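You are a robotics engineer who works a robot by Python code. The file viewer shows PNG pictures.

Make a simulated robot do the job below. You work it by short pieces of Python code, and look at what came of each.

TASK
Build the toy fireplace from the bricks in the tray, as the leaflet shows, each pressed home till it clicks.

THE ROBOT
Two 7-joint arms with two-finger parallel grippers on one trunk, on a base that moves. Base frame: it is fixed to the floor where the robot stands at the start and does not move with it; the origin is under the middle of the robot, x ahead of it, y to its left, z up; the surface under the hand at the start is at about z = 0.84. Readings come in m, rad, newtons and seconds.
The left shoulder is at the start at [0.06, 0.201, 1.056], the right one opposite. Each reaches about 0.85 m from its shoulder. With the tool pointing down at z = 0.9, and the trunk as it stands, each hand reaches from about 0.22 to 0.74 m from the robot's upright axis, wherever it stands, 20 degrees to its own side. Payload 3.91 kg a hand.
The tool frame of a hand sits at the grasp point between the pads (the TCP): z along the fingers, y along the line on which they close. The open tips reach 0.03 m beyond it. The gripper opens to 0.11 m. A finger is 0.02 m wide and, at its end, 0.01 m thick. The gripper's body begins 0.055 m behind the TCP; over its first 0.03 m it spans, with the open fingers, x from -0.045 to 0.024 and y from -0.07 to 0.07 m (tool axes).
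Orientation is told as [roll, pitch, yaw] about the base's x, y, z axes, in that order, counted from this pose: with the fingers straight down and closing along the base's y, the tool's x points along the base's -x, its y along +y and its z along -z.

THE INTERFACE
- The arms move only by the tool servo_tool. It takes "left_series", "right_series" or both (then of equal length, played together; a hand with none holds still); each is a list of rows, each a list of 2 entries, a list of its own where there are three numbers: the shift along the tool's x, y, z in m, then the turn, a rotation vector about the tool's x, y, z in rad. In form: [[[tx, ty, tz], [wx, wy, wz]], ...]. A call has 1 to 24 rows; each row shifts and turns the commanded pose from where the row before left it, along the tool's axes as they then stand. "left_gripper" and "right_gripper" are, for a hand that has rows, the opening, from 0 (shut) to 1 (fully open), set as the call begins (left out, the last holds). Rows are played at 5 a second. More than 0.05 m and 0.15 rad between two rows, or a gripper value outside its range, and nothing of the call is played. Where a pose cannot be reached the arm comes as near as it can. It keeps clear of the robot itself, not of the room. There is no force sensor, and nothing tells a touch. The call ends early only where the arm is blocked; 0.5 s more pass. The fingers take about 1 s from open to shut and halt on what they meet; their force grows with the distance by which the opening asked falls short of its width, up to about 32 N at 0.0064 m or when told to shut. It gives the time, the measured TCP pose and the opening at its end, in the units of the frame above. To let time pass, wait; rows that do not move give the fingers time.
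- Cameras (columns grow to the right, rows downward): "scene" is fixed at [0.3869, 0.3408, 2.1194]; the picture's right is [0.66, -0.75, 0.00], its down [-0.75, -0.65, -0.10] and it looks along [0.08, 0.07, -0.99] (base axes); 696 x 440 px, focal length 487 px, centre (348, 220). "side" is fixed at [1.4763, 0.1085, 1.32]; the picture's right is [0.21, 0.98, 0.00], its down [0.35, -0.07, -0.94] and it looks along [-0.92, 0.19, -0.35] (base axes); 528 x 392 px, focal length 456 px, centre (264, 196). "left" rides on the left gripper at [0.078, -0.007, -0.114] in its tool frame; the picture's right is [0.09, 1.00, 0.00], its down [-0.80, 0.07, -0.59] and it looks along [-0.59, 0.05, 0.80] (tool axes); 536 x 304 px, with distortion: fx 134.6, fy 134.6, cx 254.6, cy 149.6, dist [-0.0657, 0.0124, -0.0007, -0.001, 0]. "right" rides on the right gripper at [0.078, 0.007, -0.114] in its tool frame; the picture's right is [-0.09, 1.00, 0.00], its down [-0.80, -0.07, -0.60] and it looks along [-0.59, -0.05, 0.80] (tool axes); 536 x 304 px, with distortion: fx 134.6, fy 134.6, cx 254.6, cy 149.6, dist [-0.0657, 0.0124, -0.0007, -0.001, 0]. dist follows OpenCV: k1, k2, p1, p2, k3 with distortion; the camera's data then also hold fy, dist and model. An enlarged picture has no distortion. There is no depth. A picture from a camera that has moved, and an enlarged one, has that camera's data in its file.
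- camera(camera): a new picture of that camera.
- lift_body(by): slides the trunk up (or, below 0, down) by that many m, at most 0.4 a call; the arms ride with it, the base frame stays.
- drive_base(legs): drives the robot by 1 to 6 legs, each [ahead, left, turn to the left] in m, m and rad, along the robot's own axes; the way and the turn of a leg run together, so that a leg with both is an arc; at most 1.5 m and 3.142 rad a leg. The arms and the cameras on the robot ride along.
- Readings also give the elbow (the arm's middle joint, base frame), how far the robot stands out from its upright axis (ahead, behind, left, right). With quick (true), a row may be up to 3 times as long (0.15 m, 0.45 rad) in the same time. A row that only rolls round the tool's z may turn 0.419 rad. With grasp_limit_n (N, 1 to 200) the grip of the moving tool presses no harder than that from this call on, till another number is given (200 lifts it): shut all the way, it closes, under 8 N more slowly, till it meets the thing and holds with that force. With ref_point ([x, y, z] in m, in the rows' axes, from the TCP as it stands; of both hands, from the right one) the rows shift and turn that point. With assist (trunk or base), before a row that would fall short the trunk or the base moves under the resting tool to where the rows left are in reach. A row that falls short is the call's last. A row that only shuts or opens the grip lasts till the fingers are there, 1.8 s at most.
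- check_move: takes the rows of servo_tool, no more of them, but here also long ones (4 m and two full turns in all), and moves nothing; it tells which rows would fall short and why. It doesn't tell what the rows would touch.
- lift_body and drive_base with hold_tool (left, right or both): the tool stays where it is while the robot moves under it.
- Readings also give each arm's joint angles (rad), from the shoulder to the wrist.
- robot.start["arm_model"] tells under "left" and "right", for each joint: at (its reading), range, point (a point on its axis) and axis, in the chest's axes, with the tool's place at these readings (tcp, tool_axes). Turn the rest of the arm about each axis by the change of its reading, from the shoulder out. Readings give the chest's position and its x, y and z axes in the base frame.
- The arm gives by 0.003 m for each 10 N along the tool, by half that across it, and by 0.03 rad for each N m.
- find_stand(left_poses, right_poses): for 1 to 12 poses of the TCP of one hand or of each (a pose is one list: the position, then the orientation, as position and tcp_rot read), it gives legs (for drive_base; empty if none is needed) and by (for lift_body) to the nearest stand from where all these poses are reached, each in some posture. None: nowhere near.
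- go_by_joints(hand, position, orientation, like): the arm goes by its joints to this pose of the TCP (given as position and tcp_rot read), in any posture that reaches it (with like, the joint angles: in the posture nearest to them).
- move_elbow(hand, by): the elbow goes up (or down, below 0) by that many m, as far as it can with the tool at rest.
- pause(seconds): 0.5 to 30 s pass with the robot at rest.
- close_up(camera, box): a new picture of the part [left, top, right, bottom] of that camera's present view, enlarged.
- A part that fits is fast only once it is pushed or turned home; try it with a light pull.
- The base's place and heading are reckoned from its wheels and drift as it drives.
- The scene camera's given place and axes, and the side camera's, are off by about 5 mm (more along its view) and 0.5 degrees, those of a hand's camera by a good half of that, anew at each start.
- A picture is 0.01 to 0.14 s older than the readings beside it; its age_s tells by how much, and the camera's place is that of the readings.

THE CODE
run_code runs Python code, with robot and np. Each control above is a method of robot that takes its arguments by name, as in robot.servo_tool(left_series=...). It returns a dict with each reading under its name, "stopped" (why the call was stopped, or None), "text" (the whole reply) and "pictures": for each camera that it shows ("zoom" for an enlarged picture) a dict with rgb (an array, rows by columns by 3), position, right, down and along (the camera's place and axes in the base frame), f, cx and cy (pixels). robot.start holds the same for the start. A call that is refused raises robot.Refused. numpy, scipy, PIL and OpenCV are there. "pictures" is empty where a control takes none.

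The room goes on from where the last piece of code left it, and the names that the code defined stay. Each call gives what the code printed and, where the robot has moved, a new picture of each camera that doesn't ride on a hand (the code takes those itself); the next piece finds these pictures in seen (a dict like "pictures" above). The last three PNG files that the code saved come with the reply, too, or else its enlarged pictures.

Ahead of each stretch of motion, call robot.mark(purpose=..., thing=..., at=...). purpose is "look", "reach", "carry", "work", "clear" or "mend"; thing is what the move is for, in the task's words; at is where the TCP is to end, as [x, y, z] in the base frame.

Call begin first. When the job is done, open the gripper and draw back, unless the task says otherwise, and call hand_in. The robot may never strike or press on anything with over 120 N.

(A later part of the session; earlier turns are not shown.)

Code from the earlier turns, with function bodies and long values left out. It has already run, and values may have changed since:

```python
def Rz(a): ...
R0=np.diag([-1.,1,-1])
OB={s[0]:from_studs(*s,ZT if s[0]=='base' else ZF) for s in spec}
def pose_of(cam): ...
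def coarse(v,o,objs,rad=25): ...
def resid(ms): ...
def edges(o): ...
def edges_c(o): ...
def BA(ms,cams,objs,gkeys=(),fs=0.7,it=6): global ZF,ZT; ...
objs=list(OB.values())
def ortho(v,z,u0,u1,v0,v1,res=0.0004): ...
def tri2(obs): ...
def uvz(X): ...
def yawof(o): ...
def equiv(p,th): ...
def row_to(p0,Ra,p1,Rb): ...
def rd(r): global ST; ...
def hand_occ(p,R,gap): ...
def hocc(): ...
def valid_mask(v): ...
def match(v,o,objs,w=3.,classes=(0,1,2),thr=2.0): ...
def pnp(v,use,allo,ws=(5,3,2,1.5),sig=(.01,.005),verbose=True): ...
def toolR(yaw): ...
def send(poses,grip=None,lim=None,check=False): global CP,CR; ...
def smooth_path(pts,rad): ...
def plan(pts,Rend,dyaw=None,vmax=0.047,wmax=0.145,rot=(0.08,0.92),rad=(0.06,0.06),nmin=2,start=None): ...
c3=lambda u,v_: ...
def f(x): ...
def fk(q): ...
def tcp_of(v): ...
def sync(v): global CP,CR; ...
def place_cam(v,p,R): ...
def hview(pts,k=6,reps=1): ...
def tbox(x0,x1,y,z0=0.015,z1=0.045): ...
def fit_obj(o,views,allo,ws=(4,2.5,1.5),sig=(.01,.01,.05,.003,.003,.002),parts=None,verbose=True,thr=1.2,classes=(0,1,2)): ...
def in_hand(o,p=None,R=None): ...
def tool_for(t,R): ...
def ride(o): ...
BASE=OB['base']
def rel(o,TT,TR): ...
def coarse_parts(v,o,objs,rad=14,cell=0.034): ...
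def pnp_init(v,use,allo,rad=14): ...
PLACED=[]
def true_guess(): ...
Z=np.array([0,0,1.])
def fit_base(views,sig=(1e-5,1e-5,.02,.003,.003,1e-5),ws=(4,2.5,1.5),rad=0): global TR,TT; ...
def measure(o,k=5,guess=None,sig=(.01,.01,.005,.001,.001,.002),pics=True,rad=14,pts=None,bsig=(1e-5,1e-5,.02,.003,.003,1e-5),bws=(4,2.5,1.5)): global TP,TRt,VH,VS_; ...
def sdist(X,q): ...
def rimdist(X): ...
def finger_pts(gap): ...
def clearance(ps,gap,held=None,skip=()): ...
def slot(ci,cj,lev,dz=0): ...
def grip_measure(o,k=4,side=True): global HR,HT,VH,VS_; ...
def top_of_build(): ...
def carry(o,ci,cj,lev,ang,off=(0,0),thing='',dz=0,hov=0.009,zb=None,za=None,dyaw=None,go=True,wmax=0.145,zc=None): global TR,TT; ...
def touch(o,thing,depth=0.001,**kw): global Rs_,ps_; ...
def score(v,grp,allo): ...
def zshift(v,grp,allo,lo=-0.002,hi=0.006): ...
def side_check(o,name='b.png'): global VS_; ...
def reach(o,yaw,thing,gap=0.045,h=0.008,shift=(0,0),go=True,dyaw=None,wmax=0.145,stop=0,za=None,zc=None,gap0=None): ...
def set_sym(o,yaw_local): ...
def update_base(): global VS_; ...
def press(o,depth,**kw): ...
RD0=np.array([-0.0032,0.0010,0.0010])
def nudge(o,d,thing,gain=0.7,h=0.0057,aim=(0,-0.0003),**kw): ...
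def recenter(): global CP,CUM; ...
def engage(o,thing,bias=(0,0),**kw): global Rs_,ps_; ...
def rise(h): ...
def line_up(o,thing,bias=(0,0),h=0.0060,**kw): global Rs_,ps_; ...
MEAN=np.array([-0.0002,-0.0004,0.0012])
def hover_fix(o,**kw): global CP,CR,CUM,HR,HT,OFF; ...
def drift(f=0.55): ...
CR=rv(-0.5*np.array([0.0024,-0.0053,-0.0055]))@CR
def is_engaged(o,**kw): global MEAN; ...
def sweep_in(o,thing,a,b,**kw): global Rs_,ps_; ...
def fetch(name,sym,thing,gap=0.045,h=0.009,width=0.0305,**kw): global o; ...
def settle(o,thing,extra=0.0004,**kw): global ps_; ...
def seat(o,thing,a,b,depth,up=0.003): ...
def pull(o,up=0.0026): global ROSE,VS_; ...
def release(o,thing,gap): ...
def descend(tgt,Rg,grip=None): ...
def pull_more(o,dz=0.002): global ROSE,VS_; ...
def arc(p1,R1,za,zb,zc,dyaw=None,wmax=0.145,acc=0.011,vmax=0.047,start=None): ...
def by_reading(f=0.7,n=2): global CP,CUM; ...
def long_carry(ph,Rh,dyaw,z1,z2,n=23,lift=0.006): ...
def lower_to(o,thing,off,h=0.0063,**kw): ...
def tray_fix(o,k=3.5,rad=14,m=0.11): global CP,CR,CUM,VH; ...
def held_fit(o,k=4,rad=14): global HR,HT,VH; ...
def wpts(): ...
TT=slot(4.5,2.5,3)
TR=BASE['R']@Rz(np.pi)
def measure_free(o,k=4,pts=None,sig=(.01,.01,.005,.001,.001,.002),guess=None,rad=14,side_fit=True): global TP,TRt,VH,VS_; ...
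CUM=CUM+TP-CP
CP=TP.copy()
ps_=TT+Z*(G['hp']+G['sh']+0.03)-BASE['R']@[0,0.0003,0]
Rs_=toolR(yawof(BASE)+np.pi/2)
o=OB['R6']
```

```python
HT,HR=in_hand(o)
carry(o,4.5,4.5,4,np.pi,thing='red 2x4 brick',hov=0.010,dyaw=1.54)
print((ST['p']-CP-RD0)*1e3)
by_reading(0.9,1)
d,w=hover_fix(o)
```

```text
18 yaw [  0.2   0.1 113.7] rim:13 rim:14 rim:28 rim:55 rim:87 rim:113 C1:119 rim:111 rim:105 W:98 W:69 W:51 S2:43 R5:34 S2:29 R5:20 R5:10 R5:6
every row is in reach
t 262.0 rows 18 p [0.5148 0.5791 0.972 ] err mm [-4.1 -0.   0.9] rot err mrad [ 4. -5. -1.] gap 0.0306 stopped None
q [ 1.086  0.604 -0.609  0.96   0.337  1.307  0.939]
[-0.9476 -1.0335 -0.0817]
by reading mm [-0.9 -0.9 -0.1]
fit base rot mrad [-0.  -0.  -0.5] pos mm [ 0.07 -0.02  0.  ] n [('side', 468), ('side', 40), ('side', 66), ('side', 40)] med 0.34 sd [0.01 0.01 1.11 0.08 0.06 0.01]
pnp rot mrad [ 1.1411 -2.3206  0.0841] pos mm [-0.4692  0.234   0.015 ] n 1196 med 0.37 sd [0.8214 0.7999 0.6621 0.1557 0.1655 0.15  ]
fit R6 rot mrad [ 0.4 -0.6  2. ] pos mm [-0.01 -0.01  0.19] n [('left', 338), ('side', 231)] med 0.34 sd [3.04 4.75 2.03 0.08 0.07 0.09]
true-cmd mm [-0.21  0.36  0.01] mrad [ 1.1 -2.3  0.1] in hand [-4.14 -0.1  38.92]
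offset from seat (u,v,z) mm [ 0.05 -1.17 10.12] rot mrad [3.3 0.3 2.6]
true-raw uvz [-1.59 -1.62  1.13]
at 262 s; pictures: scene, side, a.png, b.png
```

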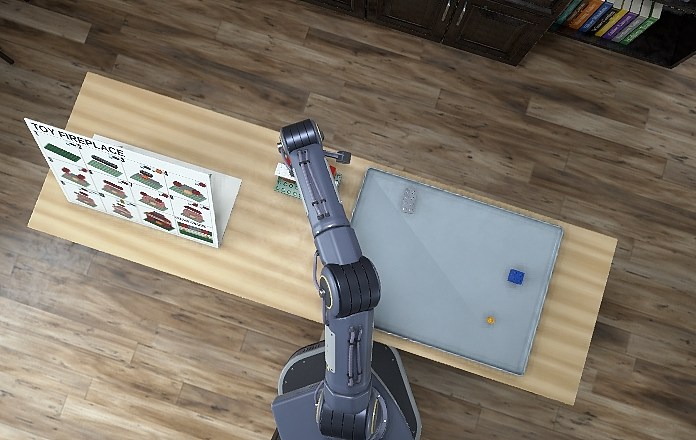

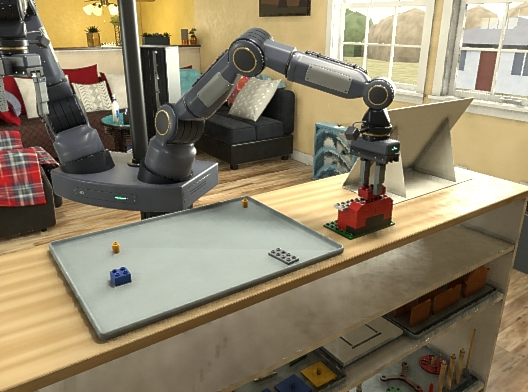

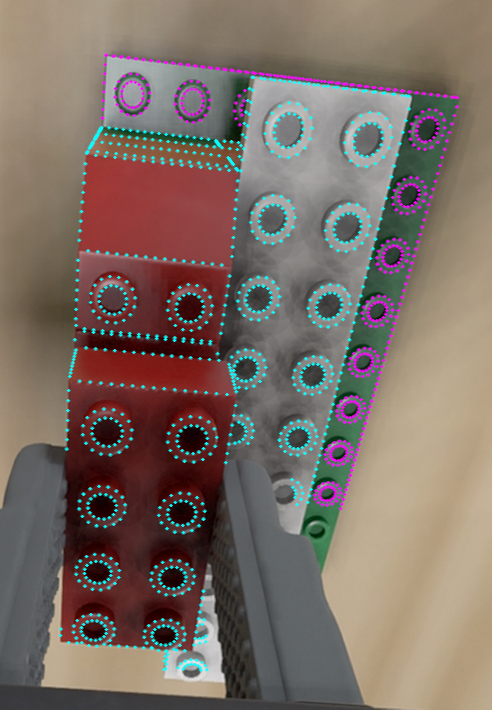

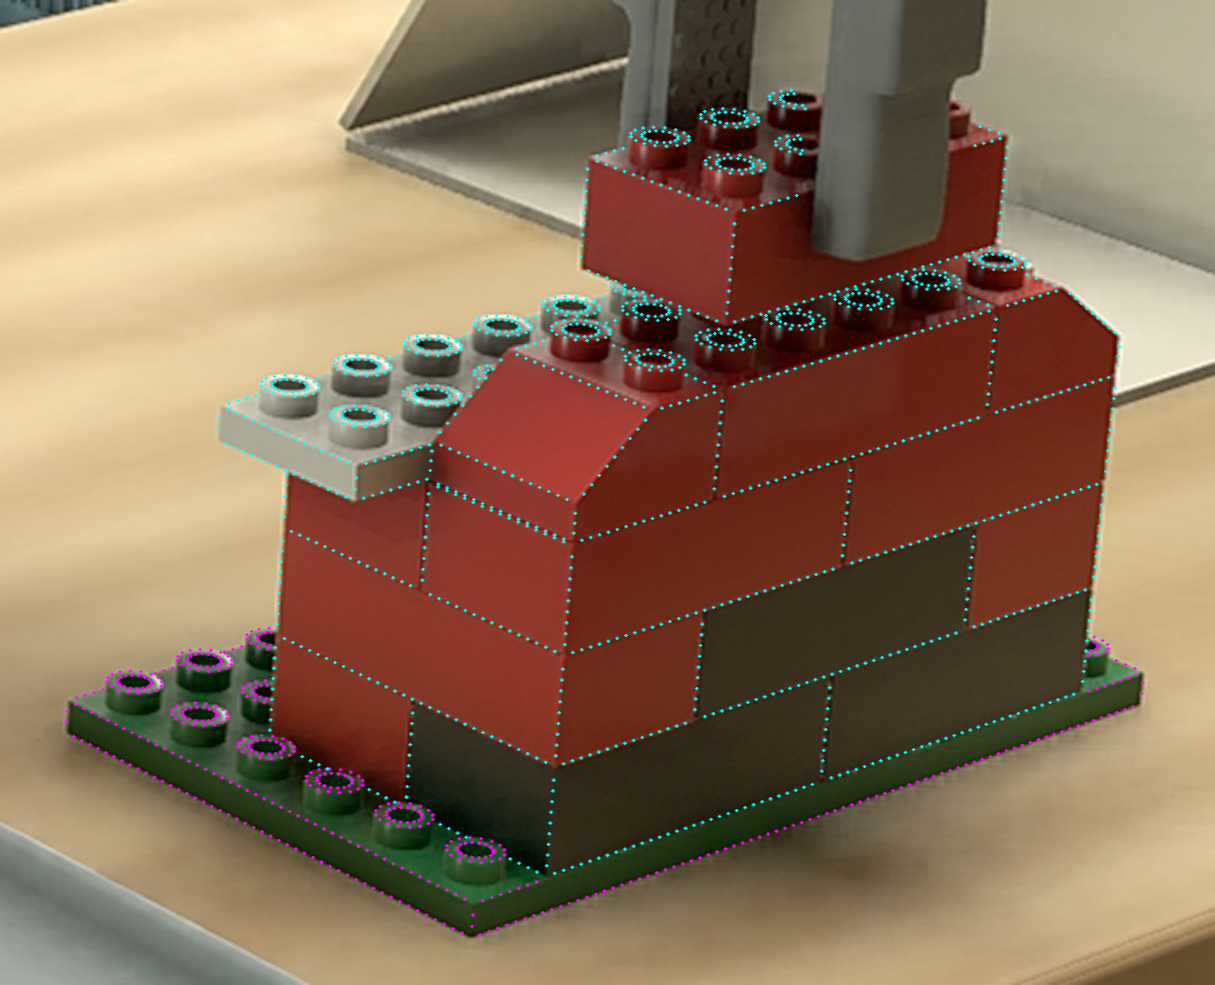

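```python
p,Rs_=tool_for(TT,TR)
robot.mark(purpose='work',thing='red 2x4 brick',at=p.tolist())
A=p+BASE['R']@np.r_[0,-0.0009,0]; B=p+BASE['R']@np.r_[0,0.0003,0]
send([(A+Z*0.007,Rs_),(A+Z*0.0048,Rs_),(A+Z*0.0035,Rs_),((A+B)/2+Z*0.003,Rs_),(B+Z*0.0028,Rs_),(B+Z*0.0015,Rs_)]); ps_=B
ok=is_engaged(o)
for i in range(2):
    if ok or np.linalg.norm((o['t']-TT)[:2])>0.003: break
    ok=settle(o,'red 2x4 brick')
if ok and press(o,0.013):
    print('holds',pull(o,0.0033))
```

```text
t 263.5 rows 6 p [0.5149 0.5807 0.9663] err mm [-4.4  1.5  3.9] rot err mrad [ 6. -8.  2.] gap 0.0306 stopped None
fit base rot mrad [-0.   0.  -1.1] pos mm [0.23 0.51 0.  ] n [('side', 474), ('side', 40), ('side', 66), ('side', 40)] med 0.36 sd [0.01 0.01 1.16 0.08 0.07 0.01]
pnp rot mrad [ 1.1885 -3.4057 -2.0296] pos mm [-0.7316 -0.9718 -0.111 ] n 1168 med 0.38 sd [0.8142 0.7893 0.7028 0.1489 0.158  0.1449]
fit R6 rot mrad [ 0.2 -0.1  0.7] pos mm [-0.02  0.07 -0.1 ] n [('left', 335), ('side', 235)] med 0.35 sd [3.13 4.61 2.03 0.08 0.07 0.09]
true-cmd mm [-1.54  0.16  2.77] mrad [ 3.5 -8.2  0.5] in hand [-4.21 -0.11 39.02]
offset from seat (u,v,z) mm [-0.47 -1.12  4.17] rot mrad [9.1 0.2 2.4]
true-raw uvz [-2.35 -2.97  3.9 ]
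engaged False
t 264.4 rows 4 p [0.5181 0.5805 0.9652] err mm [-2.8  1.3  2.8] rot err mrad [ 5. -6.  2.] gap 0.0306 stopped None
fit base rot mrad [-0.  -0.   4.2] pos mm [1.49 0.02 0.  ] n [('side', 467), ('side', 40), ('side', 66), ('side', 40)] med 0.31 sd [0.01 0.01 1.1  0.08 0.06 0.01]
pnp rot mrad [ 0.5967 -0.2815 -0.7589] pos mm [-0.5806 -0.4798  0.318 ] n 1194 med 0.4 sd [0.7805 0.7804 0.6878 0.1493 0.1526 0.136 ]
fit R6 rot mrad [ 1.1 -0.1  0.1] pos mm [-0.01 -0.01 -0.08] n [('left', 338), ('side', 235)] med 0.33 sd [3.07 4.65 2.02 0.08 0.07 0.09]
true-cmd mm [-0.25  0.34  2.17] mrad [ 2.1 -3.2  1.8] in hand [-4.14 -0.09 39.  ]
offset from seat (u,v,z) mm [0.11 0.03 3.59] rot mrad [ 4.3  1.7 -1.3]
true-raw uvz [-2.   -1.72  3.3 ]
engaged True
t 265.7 rows 4 p [0.5165 0.5803 0.9624] err mm [-4.4  1.1 14.5] rot err mrad [ 5. -6.  2.] gap 0.0306 stopped None
drop mm 2.8
fit base rot mrad [-0.  -0.  -0.5] pos mm [0.16 0.02 0.  ] n [('side', 471), ('side', 40), ('side', 66), ('side', 40)] med 0.29 sd [0.01 0.01 1.1  0.08 0.06 0.01]
pnp rot mrad [ 0.9655 -2.3262 -0.6537] pos mm [ 0.848  -0.2951 -0.3631] n 1179 med 0.39 sd [0.7731 0.7704 0.6572 0.1447 0.149  0.1294]
fit R6 rot mrad [ 0.2 -0.5  0.3] pos mm [ 0.01 -0.02  0.05] n [('left', 335), ('side', 226)] med 0.3 sd [3.15 4.69 2.   0.08 0.07 0.09]
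true-cmd mm [-0.2   0.36 13.14] mrad [ 2.5 -5.3  1.9] in hand [-4.11 -0.11 38.88]
offset from seat (u,v,z) mm [0.1  0.02 0.18] rot mrad [ 6.4  0.2 -0.5]
home True
t 266.6 rows 3 p [0.5171 0.5822 0.9651] err mm [-3.8  3.   0.9] rot err mrad [ 2. -3.  3.] gap 0.0306 stopped None
side view: build rose mm (np.float64(2.6), np.float64(0.6), 2.64)
holds True
at 267 s; pictures: scene, side, a.png, b.png, c.png
```

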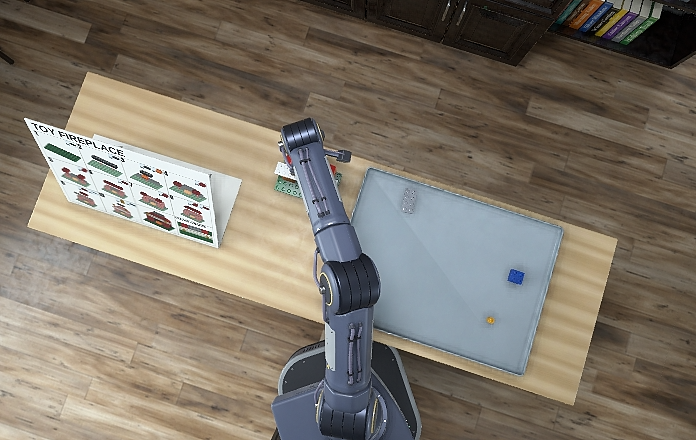

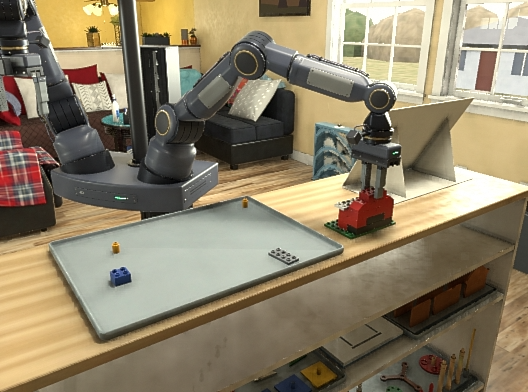

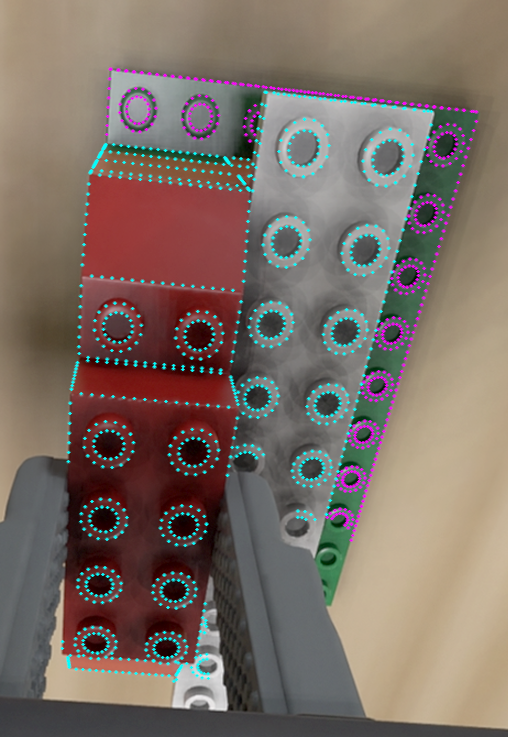

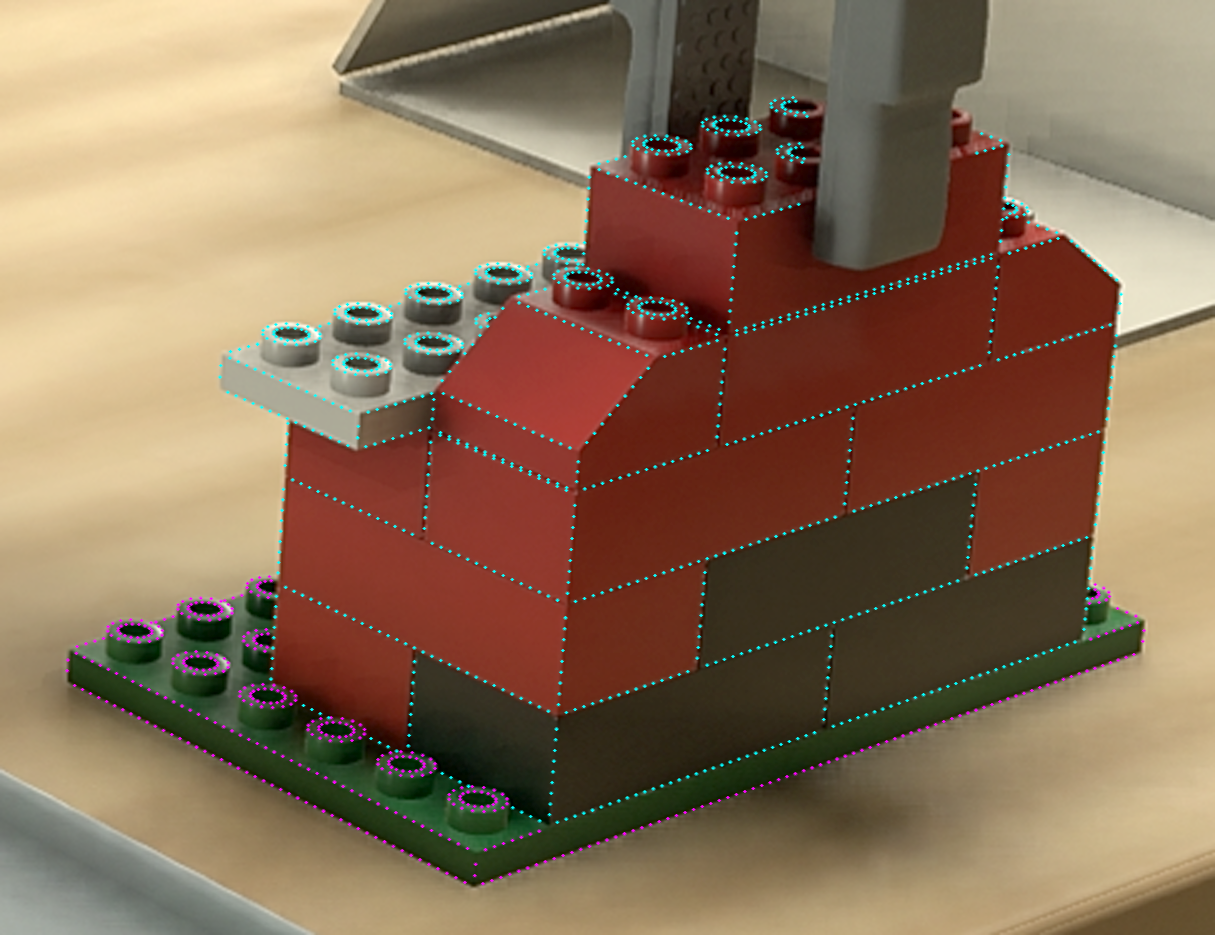

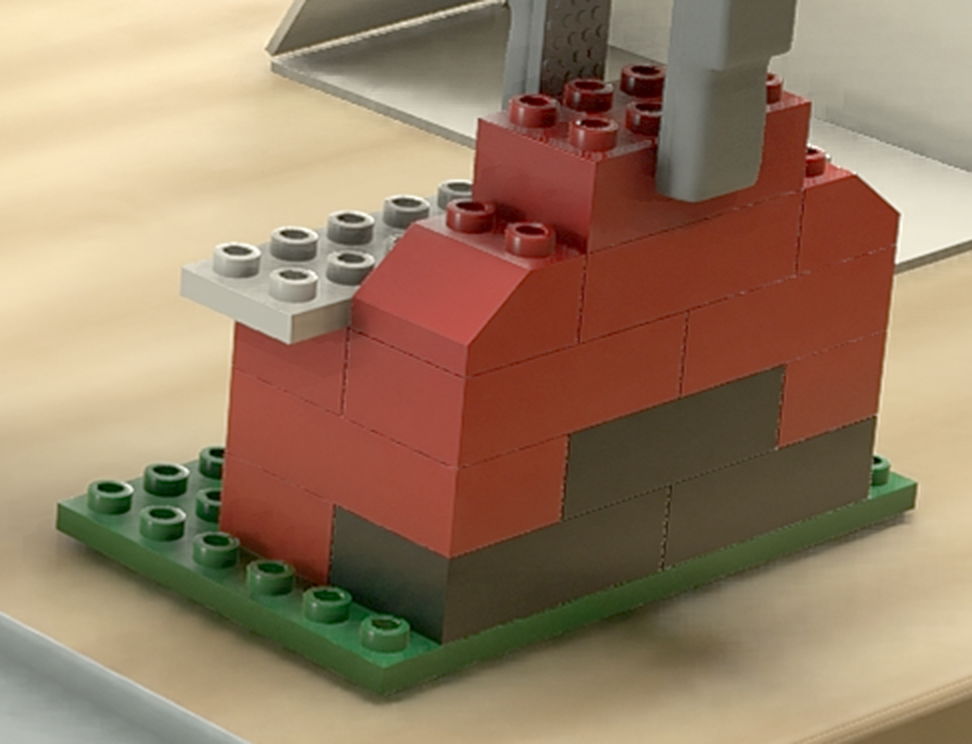

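```python
release(o,'red 2x4 brick',0.047)
o=OB['GP']; recenter()
tgt,Rg=reach(o,yawof(o),'grey 2x4 plate',gap=0.047,h=0.0006,stop=0.014)
print((ST['p']-CP-RD0)*1e3)
by_reading(0.9,1)
tray_fix(o,k=5)
```

```text
t 267.5 rows 2 p [0.5163 0.5818 0.9625] err mm [-4.6  2.6  1.9] rot err mrad [ 4. -3.  3.] gap 0.0306 stopped None
t 268.0 rows 1 p [0.5171 0.5826 0.9606] err mm [-3.8  3.4  0. ] rot err mrad [ 2. -3. -6.] gap 0.0474 stopped None
16 yaw 29.9 R6:7 R6:10 R6:20 R6:26 R6:44 S2:54 W:67 W:81 W:98 GP:106 GP:89 GP:61 GP:37 GP:22 GP:14 GP:11
every row is in reach
t 271.7 rows 16 p [0.6216 0.3355 0.8887] err mm [-4.2 -0.  -0.6] rot err mrad [ 4. -0.  0.] gap 0.0474 stopped None
q [ 0.658  0.59  -0.339  1.361 -0.035  0.932  0.155]
[-0.9908 -1.0196 -1.6134]
by reading mm [-0.9 -0.9 -1.5]
[('GP', (-2, 0))]
pnp rot mrad [ 0.8767 -0.499  -0.2507] pos mm [-0.211   0.3892 -0.6607] n 356 med 0.29 sd [3.6067 3.4022 2.0211 0.483  0.5443 0.5024]
true-cmd mm [-0.14  0.47 -0.59] mrad [ 0.9 -0.5 -0.3] read-true [-3.2  0.4  1.4]
at 272 s; pictures: scene, side, a.png
```

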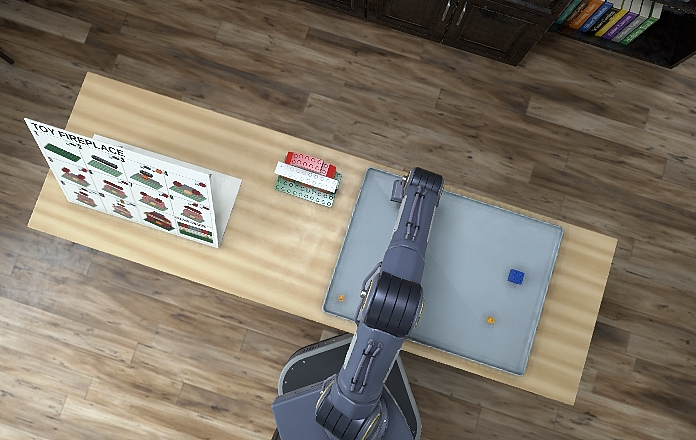

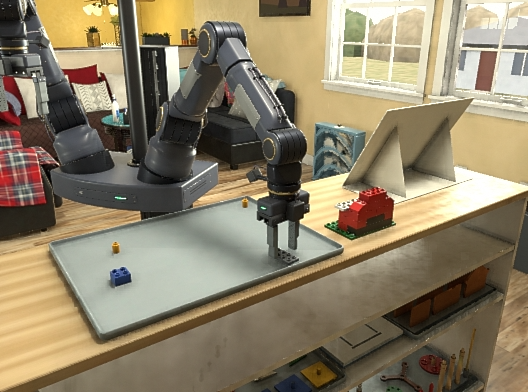

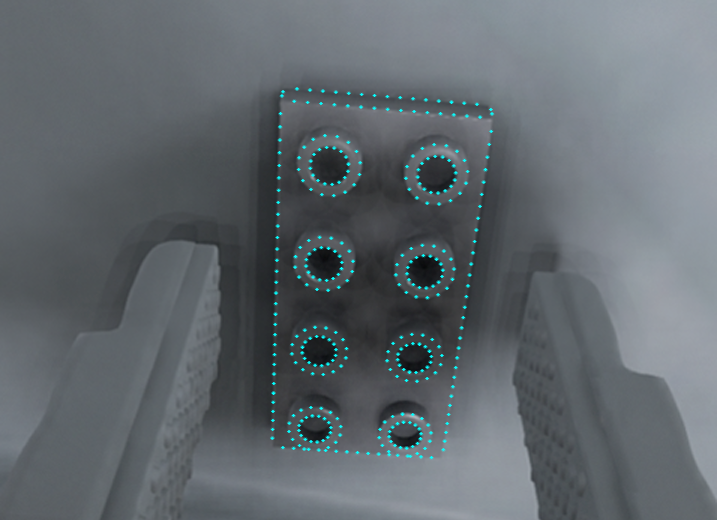

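```python
tgt=o['t']+Z*0.0309
robot.mark(purpose='reach',thing='grey 2x4 plate',at=tgt.tolist())
descend(tgt,Rg)
print((ST['p']-CP-RD0)*1e3)
held_fit_prior=(HT.copy(),HR.copy())
P=pose_of('left'); CP0=CP.copy(); tray_fix(o,k=5); print('tips above floor mm',(CP[2]-0.03-o['t'][2])*1e3, 'lateral',np.round(CR.T@(o['t']-CP)*1e3,2))
if 0.0000<CP[2]-0.03-o['t'][2]<0.0021:
    send([(CP,CR)],grip=0)
    t,R=in_hand(o); t[1]=-0.0001; o['t']=CP+CR@t; held_fit(o,k=5); update_base()
```

```text
t 272.8 rows 5 p [0.6235 0.3383 0.8782] err mm [-2.3  2.8  2.6] rot err mrad [ 5. -2.  0.] gap 0.0474 stopped None
[0.9092 1.7804 1.5866]
[('GP', (-3, -6))]
pnp rot mrad [ 1.1853 -0.8969  0.7112] pos mm [0.4381 0.9903 0.6759] n 354 med 0.3 sd [3.5433 3.3183 1.9627 0.4379 0.4989 0.4595]
true-cmd mm [0.51 1.17 0.79] mrad [ 1.2 -0.9  0.7] read-true [-2.8  1.6  1.8]
tips above floor mm 1.6890948150403151 lateral [ 1.04 -0.77 31.69]
t 274.2 rows 1 p [0.6239 0.3383 0.8785] err mm [-2.4  1.6  2.1] rot err mrad [2. 2. 0.] gap 0.0308 stopped None
[(1, 0)]
fit GP rot mrad [-1.3  0.4 -7.1] pos mm [ 0.03 -0.13  0.56] n [('left', 312)] med 0.27 sd [5.01 4.53 2.44 0.17 0.13 0.34]
in hand [ 1.11 -0.   31.13] [1.1 1.7 6.8]
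fit base rot mrad [ 0.  -0.  -5.5] pos mm [0.83 0.22 0.  ] n [('side', 468), ('side', 40), ('side', 66), ('side', 40)] med 0.35 sd [0.01 0.01 1.08 0.08 0.06 0.01]
base [0.4899 0.5721 0.8388] -67.17
at 274 s; pictures: scene, side, a.png
```

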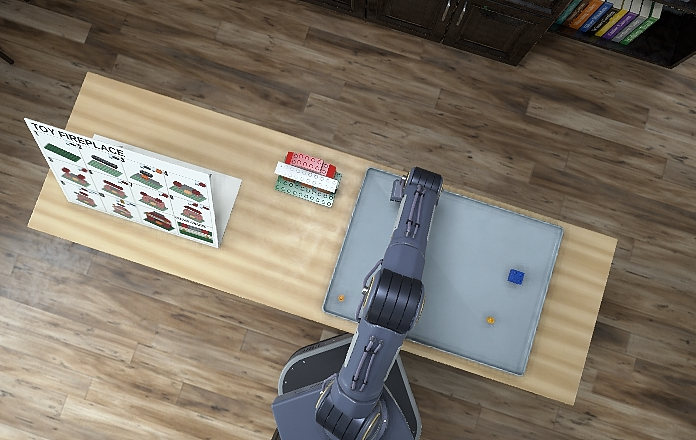

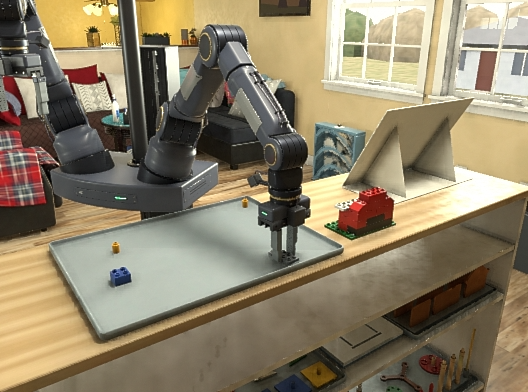

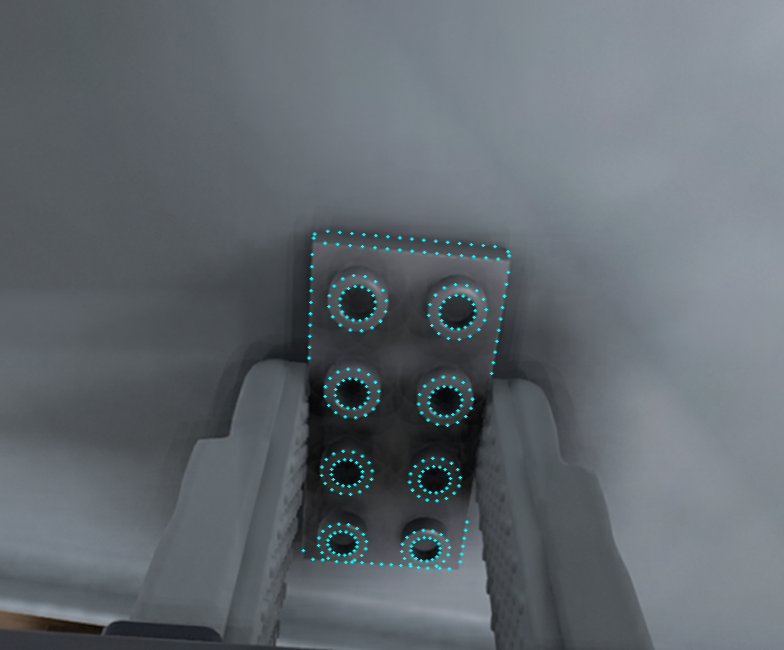

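```python
recenter()
carry(o,4.5,4.5,5,np.pi,thing='grey 2x4 plate',hov=0.0095,dyaw=1.45,za=0.895,zb=0.9455+0.031+0.008)
print((ST['p']-CP-RD0)*1e3)
by_reading(0.9,1)
d,w=hover_fix(o)
```

```text
15 yaw [  0.1  -0.1 113.2] rim:18 rim:19 rim:35 rim:64 rim:91 rim:109 W:99 S2:76 S2:57 R6:44 R6:29 R6:26 R6:19 R6:10 R6:5
every row is in reach
t 277.7 rows 15 p [0.5138 0.5893 0.9822] err mm [-5.2  3.8  0.4] rot err mrad [-2. -1. -3.] gap 0.0309 stopped None
q [ 1.11   0.621 -0.618  0.89   0.351  1.363  0.923]
[-1.9799  2.8115 -0.5979]
by reading mm [-1.8  2.5 -0.5]
fit base rot mrad [-0.  -0.  -0.7] pos mm [ 0.03 -0.02  0.  ] n [('side', 470), ('side', 40), ('side', 66), ('side', 40)] med 0.32 sd [0.01 0.01 1.09 0.08 0.06 0.01]
pnp rot mrad [-3.6447  2.0503 -2.4541] pos mm [ 1.0086  0.1169 -0.0414] n 1233 med 0.36 sd [0.7944 0.7759 0.6518 0.1544 0.1617 0.1508]
fit GP rot mrad [-1.  -2.3  0. ] pos mm [ 0.06 -0.1   0.26] n [('left', 327), ('side', 218)] med 0.34 sd [3.49 5.01 2.05 0.06 0.06 0.09]
true-cmd mm [ 0.95 -0.2  -0.22] mrad [-3.6  2.1 -2.5] in hand [ 1.23 -0.02 30.87]
offset from seat (u,v,z) mm [-2.32  0.04  9.01] rot mrad [-1.6 -4.4 -1.8]
true-raw uvz [-4.32 -0.91  0.44]
at 278 s; pictures: scene, side, a.png, b.png
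```

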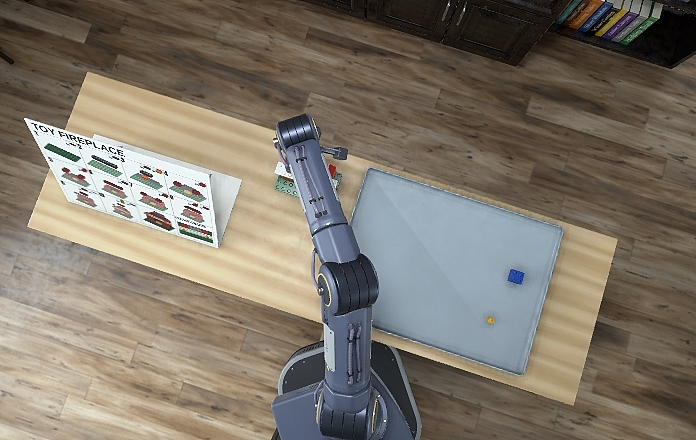

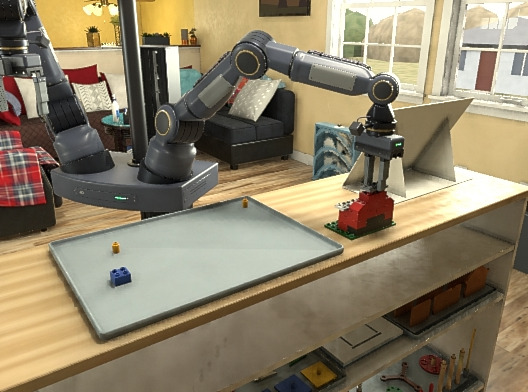

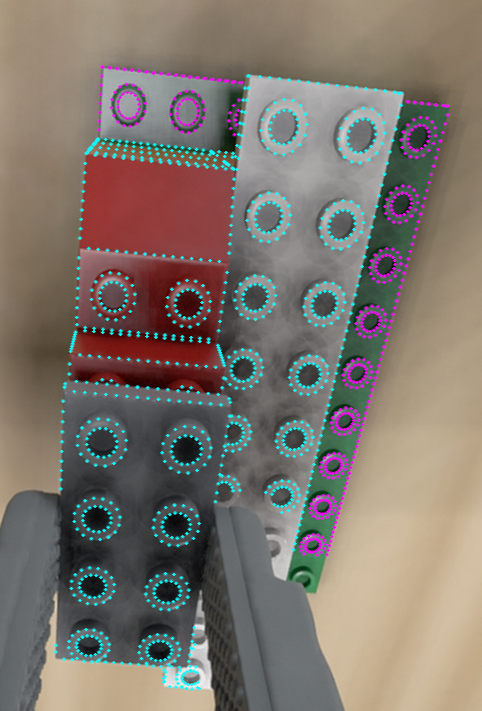

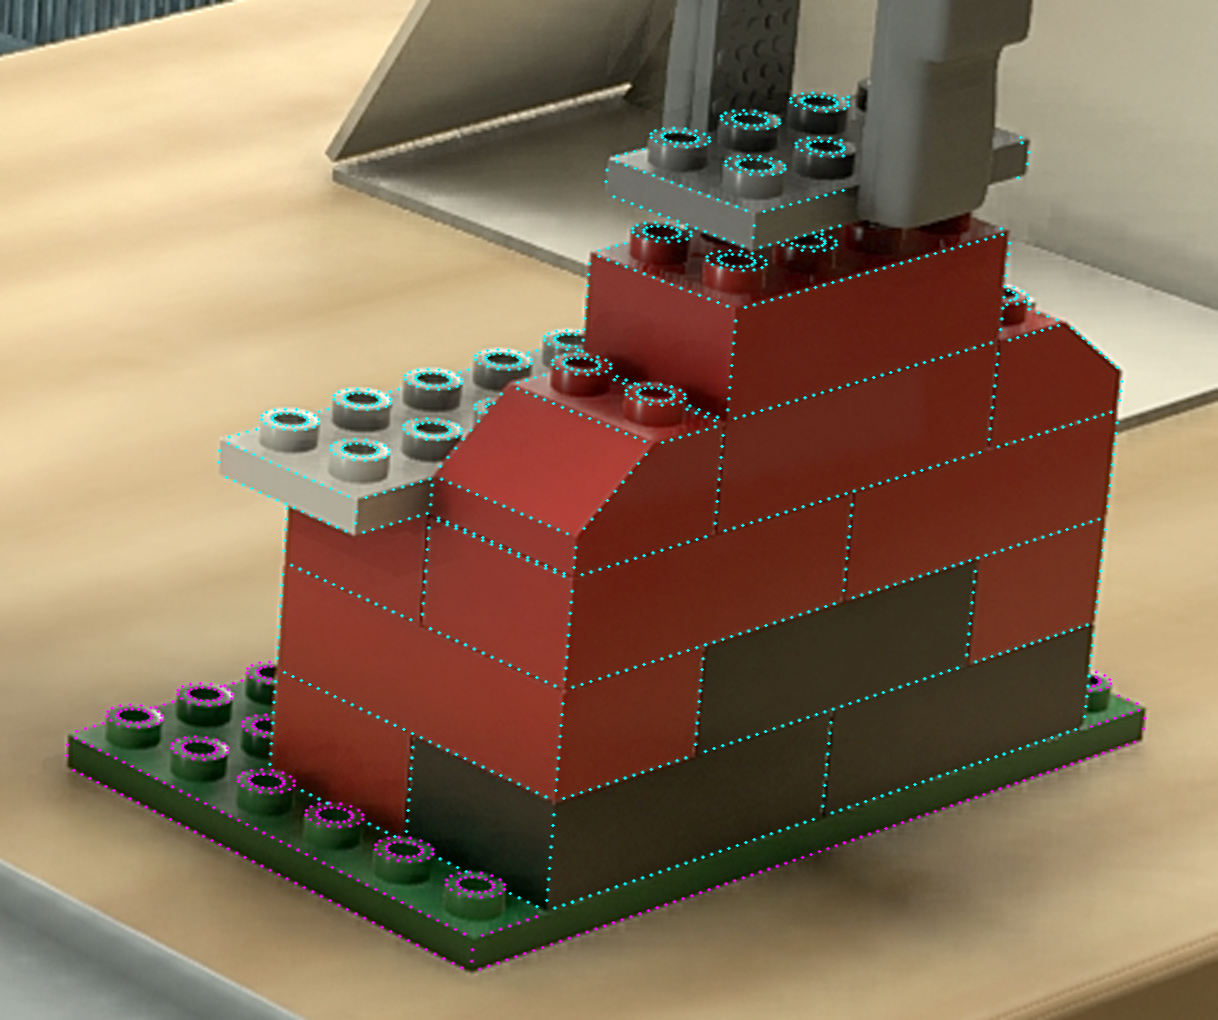

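```python
d,w=line_up(o,'grey 2x4 plate',bias=(0,0),h=0.0058)
```

```text
t 278.4 rows 2 p [0.5148 0.587  0.9797] err mm [-3.5 -0.2  1.9] rot err mrad [-3. -3. -2.] gap 0.0309 stopped None
fit base rot mrad [-0.  -0.  -0.3] pos mm [ 0.03 -0.01  0.  ] n [('side', 470), ('side', 40), ('side', 66), ('side', 40)] med 0.31 sd [0.01 0.01 1.1  0.08 0.06 0.01]
pnp rot mrad [-4.7373 -0.5174 -2.4426] pos mm [ 0.1812 -0.0822  0.8304] n 1237 med 0.38 sd [0.799  0.7836 0.6444 0.1553 0.162  0.1485]
fit GP rot mrad [ 0.9 -0.8  0.1] pos mm [-0.01  0.04 -0.11] n [('left', 328), ('side', 216)] med 0.3 sd [3.44 4.95 2.02 0.06 0.06 0.09]
true-cmd mm [ 0.41 -0.52  0.48] mrad [-4.7 -0.5 -2.4] in hand [ 1.18 -0.04 30.98]
offset from seat (u,v,z) mm [-1.14  0.16  6.17] rot mrad [-0.2 -4.1 -2. ]
true-raw uvz [-3.67 -0.74  0.92]
at 278 s; pictures: scene, side, a.png, b.png
```

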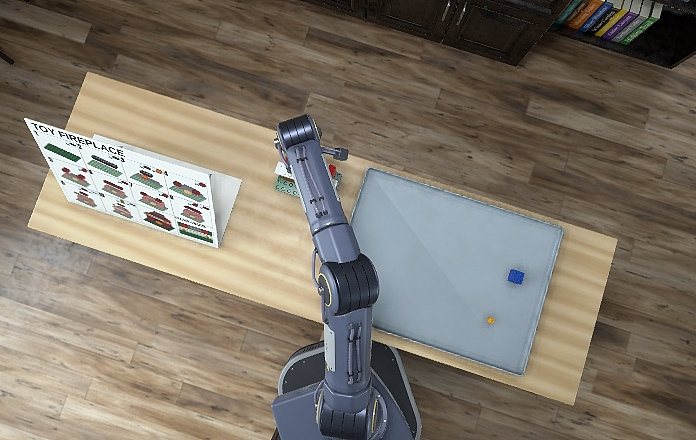

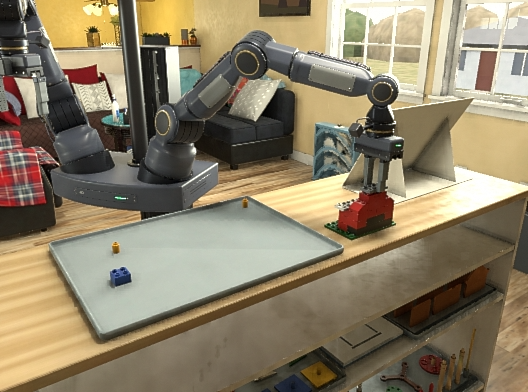

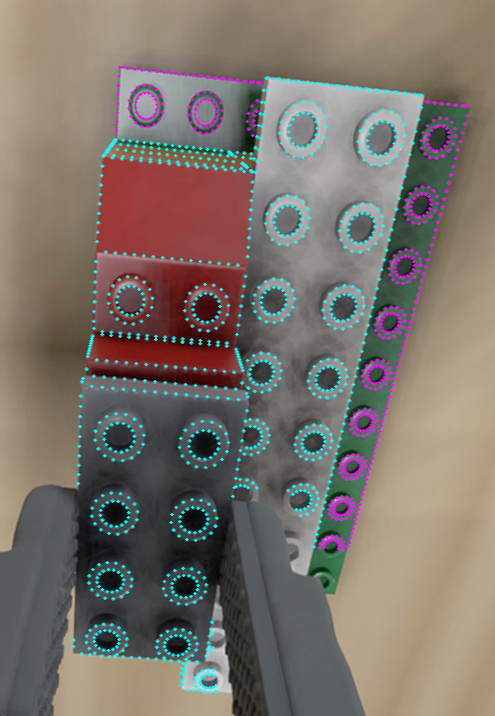

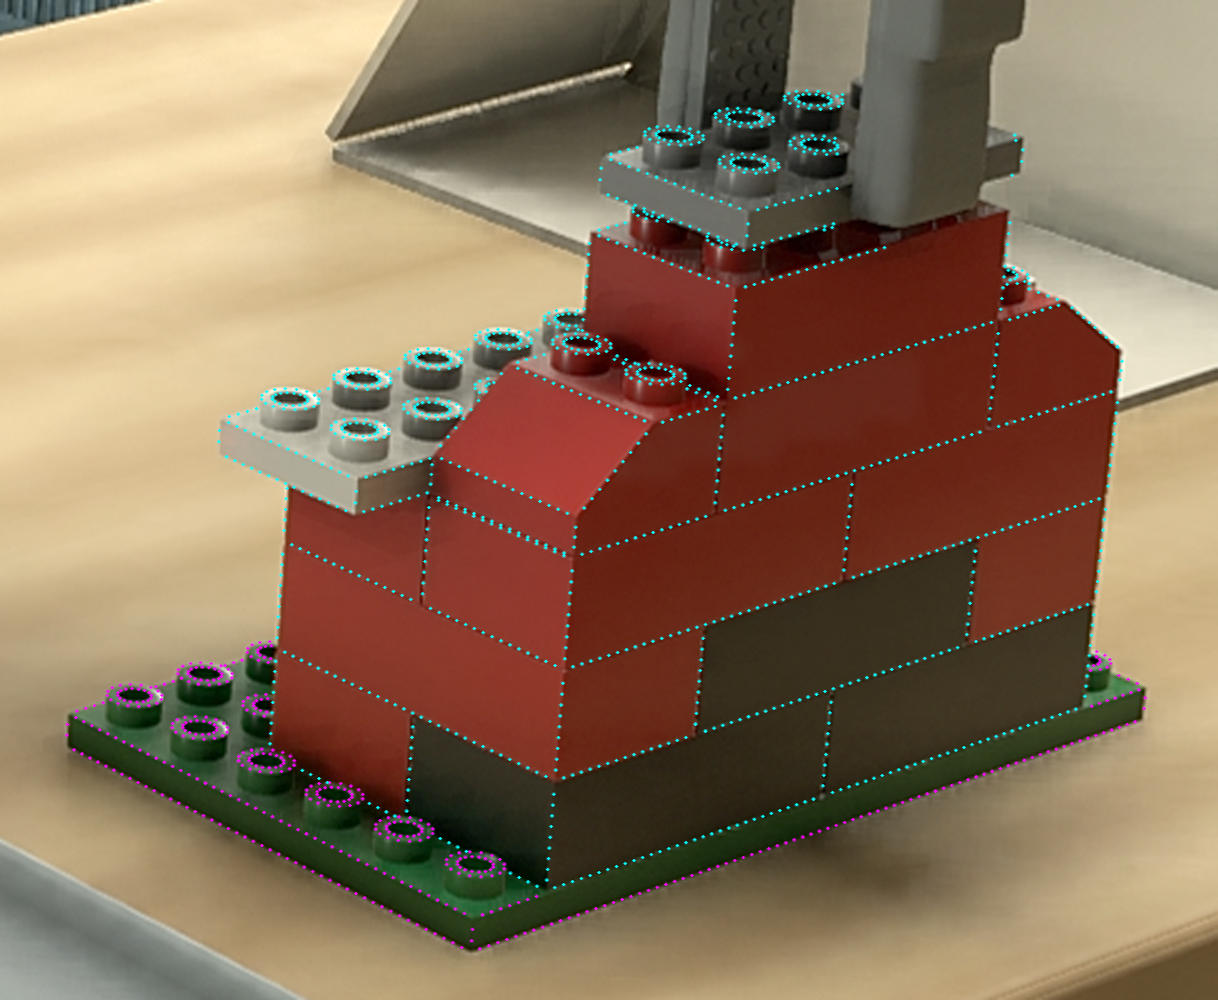

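```python
h=seat(o,'grey 2x4 plate',(-0.001,0.0001),(0.0001,0.0001),0.013,up=0.0035)
```

```text
t 279.7 rows 5 p [0.5156 0.5852 0.9774] err mm [-3.6 -0.2  3.8] rot err mrad [ 4.  3. -2.] gap 0.0309 stopped None
fit base rot mrad [-0.  -0.  -2.5] pos mm [ 0.77 -0.57  0.  ] n [('side', 471), ('side', 40), ('side', 66), ('side', 40)] med 0.33 sd [0.01 0.01 1.11 0.08 0.06 0.01]
pnp rot mrad [ 0.2839 -0.5031 -1.4176] pos mm [ 0.3916 -0.4518 -0.526 ] n 1236 med 0.41 sd [0.7897 0.7821 0.6529 0.1526 0.157  0.1458]
fit GP rot mrad [ 2.  -0.1 -0.2] pos mm [-0.   -0.    0.04] n [('left', 326), ('side', 218)] med 0.33 sd [3.41 5.   2.05 0.06 0.06 0.09]
true-cmd mm [ 0.88 -0.88  1.84] mrad [ 2.2  5.  -3.4] in hand [ 1.18 -0.04 30.93]
offset from seat (u,v,z) mm [ 0.22 -0.03  3.38] rot mrad [-2.8  5.8 -1.1]
true-raw uvz [-2.52 -0.27  2.76]
engaged True
t 280.7 rows 4 p [0.5151 0.5855 0.9741] err mm [-4.1  0.1 15. ] rot err mrad [11. -2. -3.] gap 0.0306 stopped None
drop mm 3.3
fit base rot mrad [-0. -0. -0.] pos mm [-0.03  0.    0.  ] n [('side', 472), ('side', 40), ('side', 66), ('side', 40)] med 0.29 sd [0.01 0.01 1.1  0.08 0.06 0.01]
pnp rot mrad [ 0.0266 -2.5711  0.1558] pos mm [ 0.4653 -0.7853 -0.6522] n 1237 med 0.38 sd [0.7646 0.7761 0.6255 0.1485 0.1512 0.1364]
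fit GP rot mrad [-7.3 -2.4  0.3] pos mm [ 0.02 -0.05  0.32] n [('left', 327), ('side', 219)] med 0.31 sd [3.45 4.94 2.06 0.06 0.06 0.09]
true-cmd mm [ 0.57 -1.   12.82] mrad [ 9.3 -1.6 -2.9] in hand [ 1.26 -0.04 30.65]
offset from seat (u,v,z) mm [ 0.19 -0.07  0.13] rot mrad [ 4.5  0.3 -0. ]
home True
t 281.7 rows 3 p [0.5175 0.5846 0.9784] err mm [-1.7 -0.8  2.8] rot err mrad [ 3.  3. -2.] gap 0.0305 stopped None
side view: build rose mm (np.float64(3.6), np.float64(-1.4), 2.63)
holds True
at 282 s; pictures: scene, side, a.png, b.png, c.png
```

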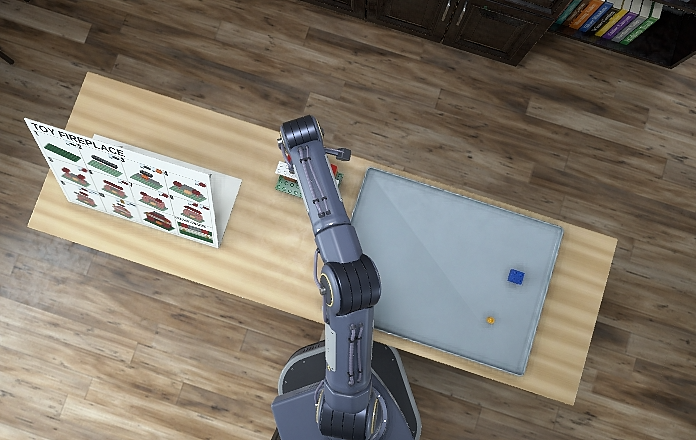

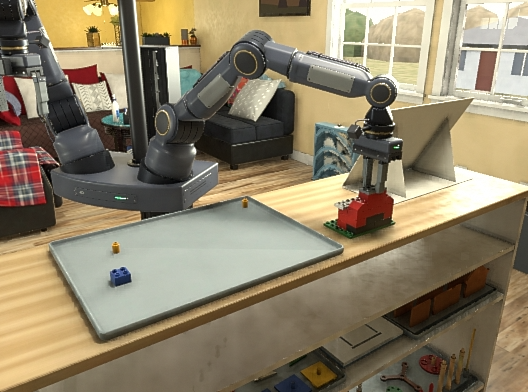

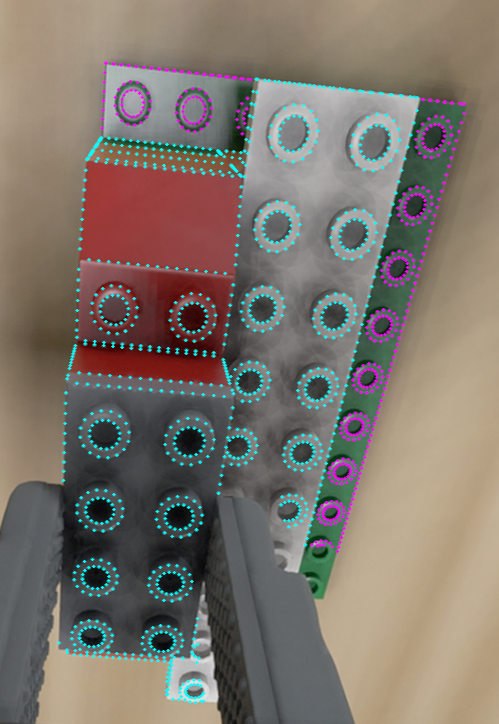

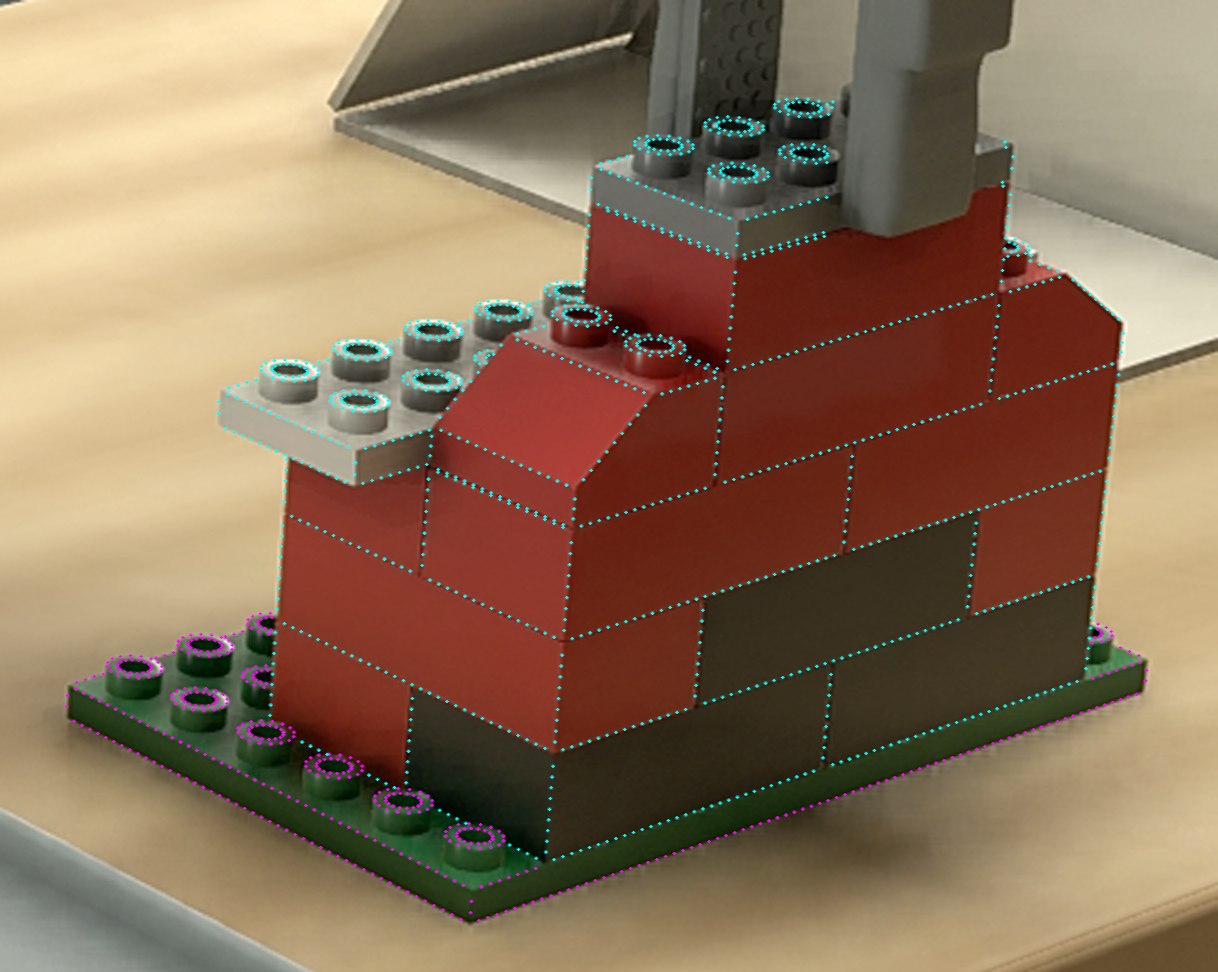

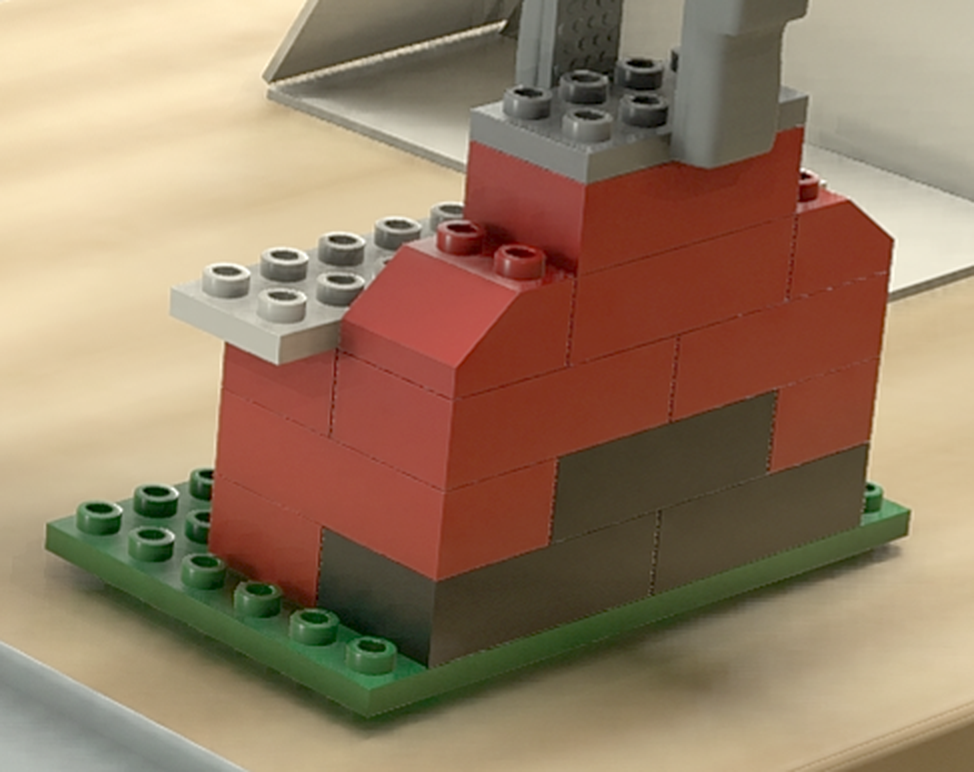

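```python
release(o,'grey 2x4 plate',0.047)
o=OB['C1']; recenter()
yw=yawof(BASE)+np.pi/2; o['R']=Rz(yw)
tgt,Rg=reach(o,yw,'gold round brick',gap=0.034,h=0.008,go=False)
print(clearance([(tgt,Rg)],0.034), rimdist(o['t'][None]+Z*0.01))
```

```text
t 282.4 rows 2 p [0.5176 0.5851 0.9732] err mm [-1.6 -0.3  2.2] rot err mrad [ 5.  4. -2.] gap 0.0305 stopped None
t 283.2 rows 1 p [0.5175 0.5849 0.9737] err mm [-1.7 -0.5  2.7] rot err mrad [ 5.  4. -2.] gap 0.0466 stopped None
18 yaw 22.6 GP:1 GP:6 GP:18 GP:24 GP:43 W:71 W:85 W:107 rim:121 rim:121 C1:115 C1:93 C1:63 C1:36 C1:18 C1:10 rim:8 rim:8
every row is in reach
rim:8 [0.0359]
at 283 s; pictures: scene, side
```

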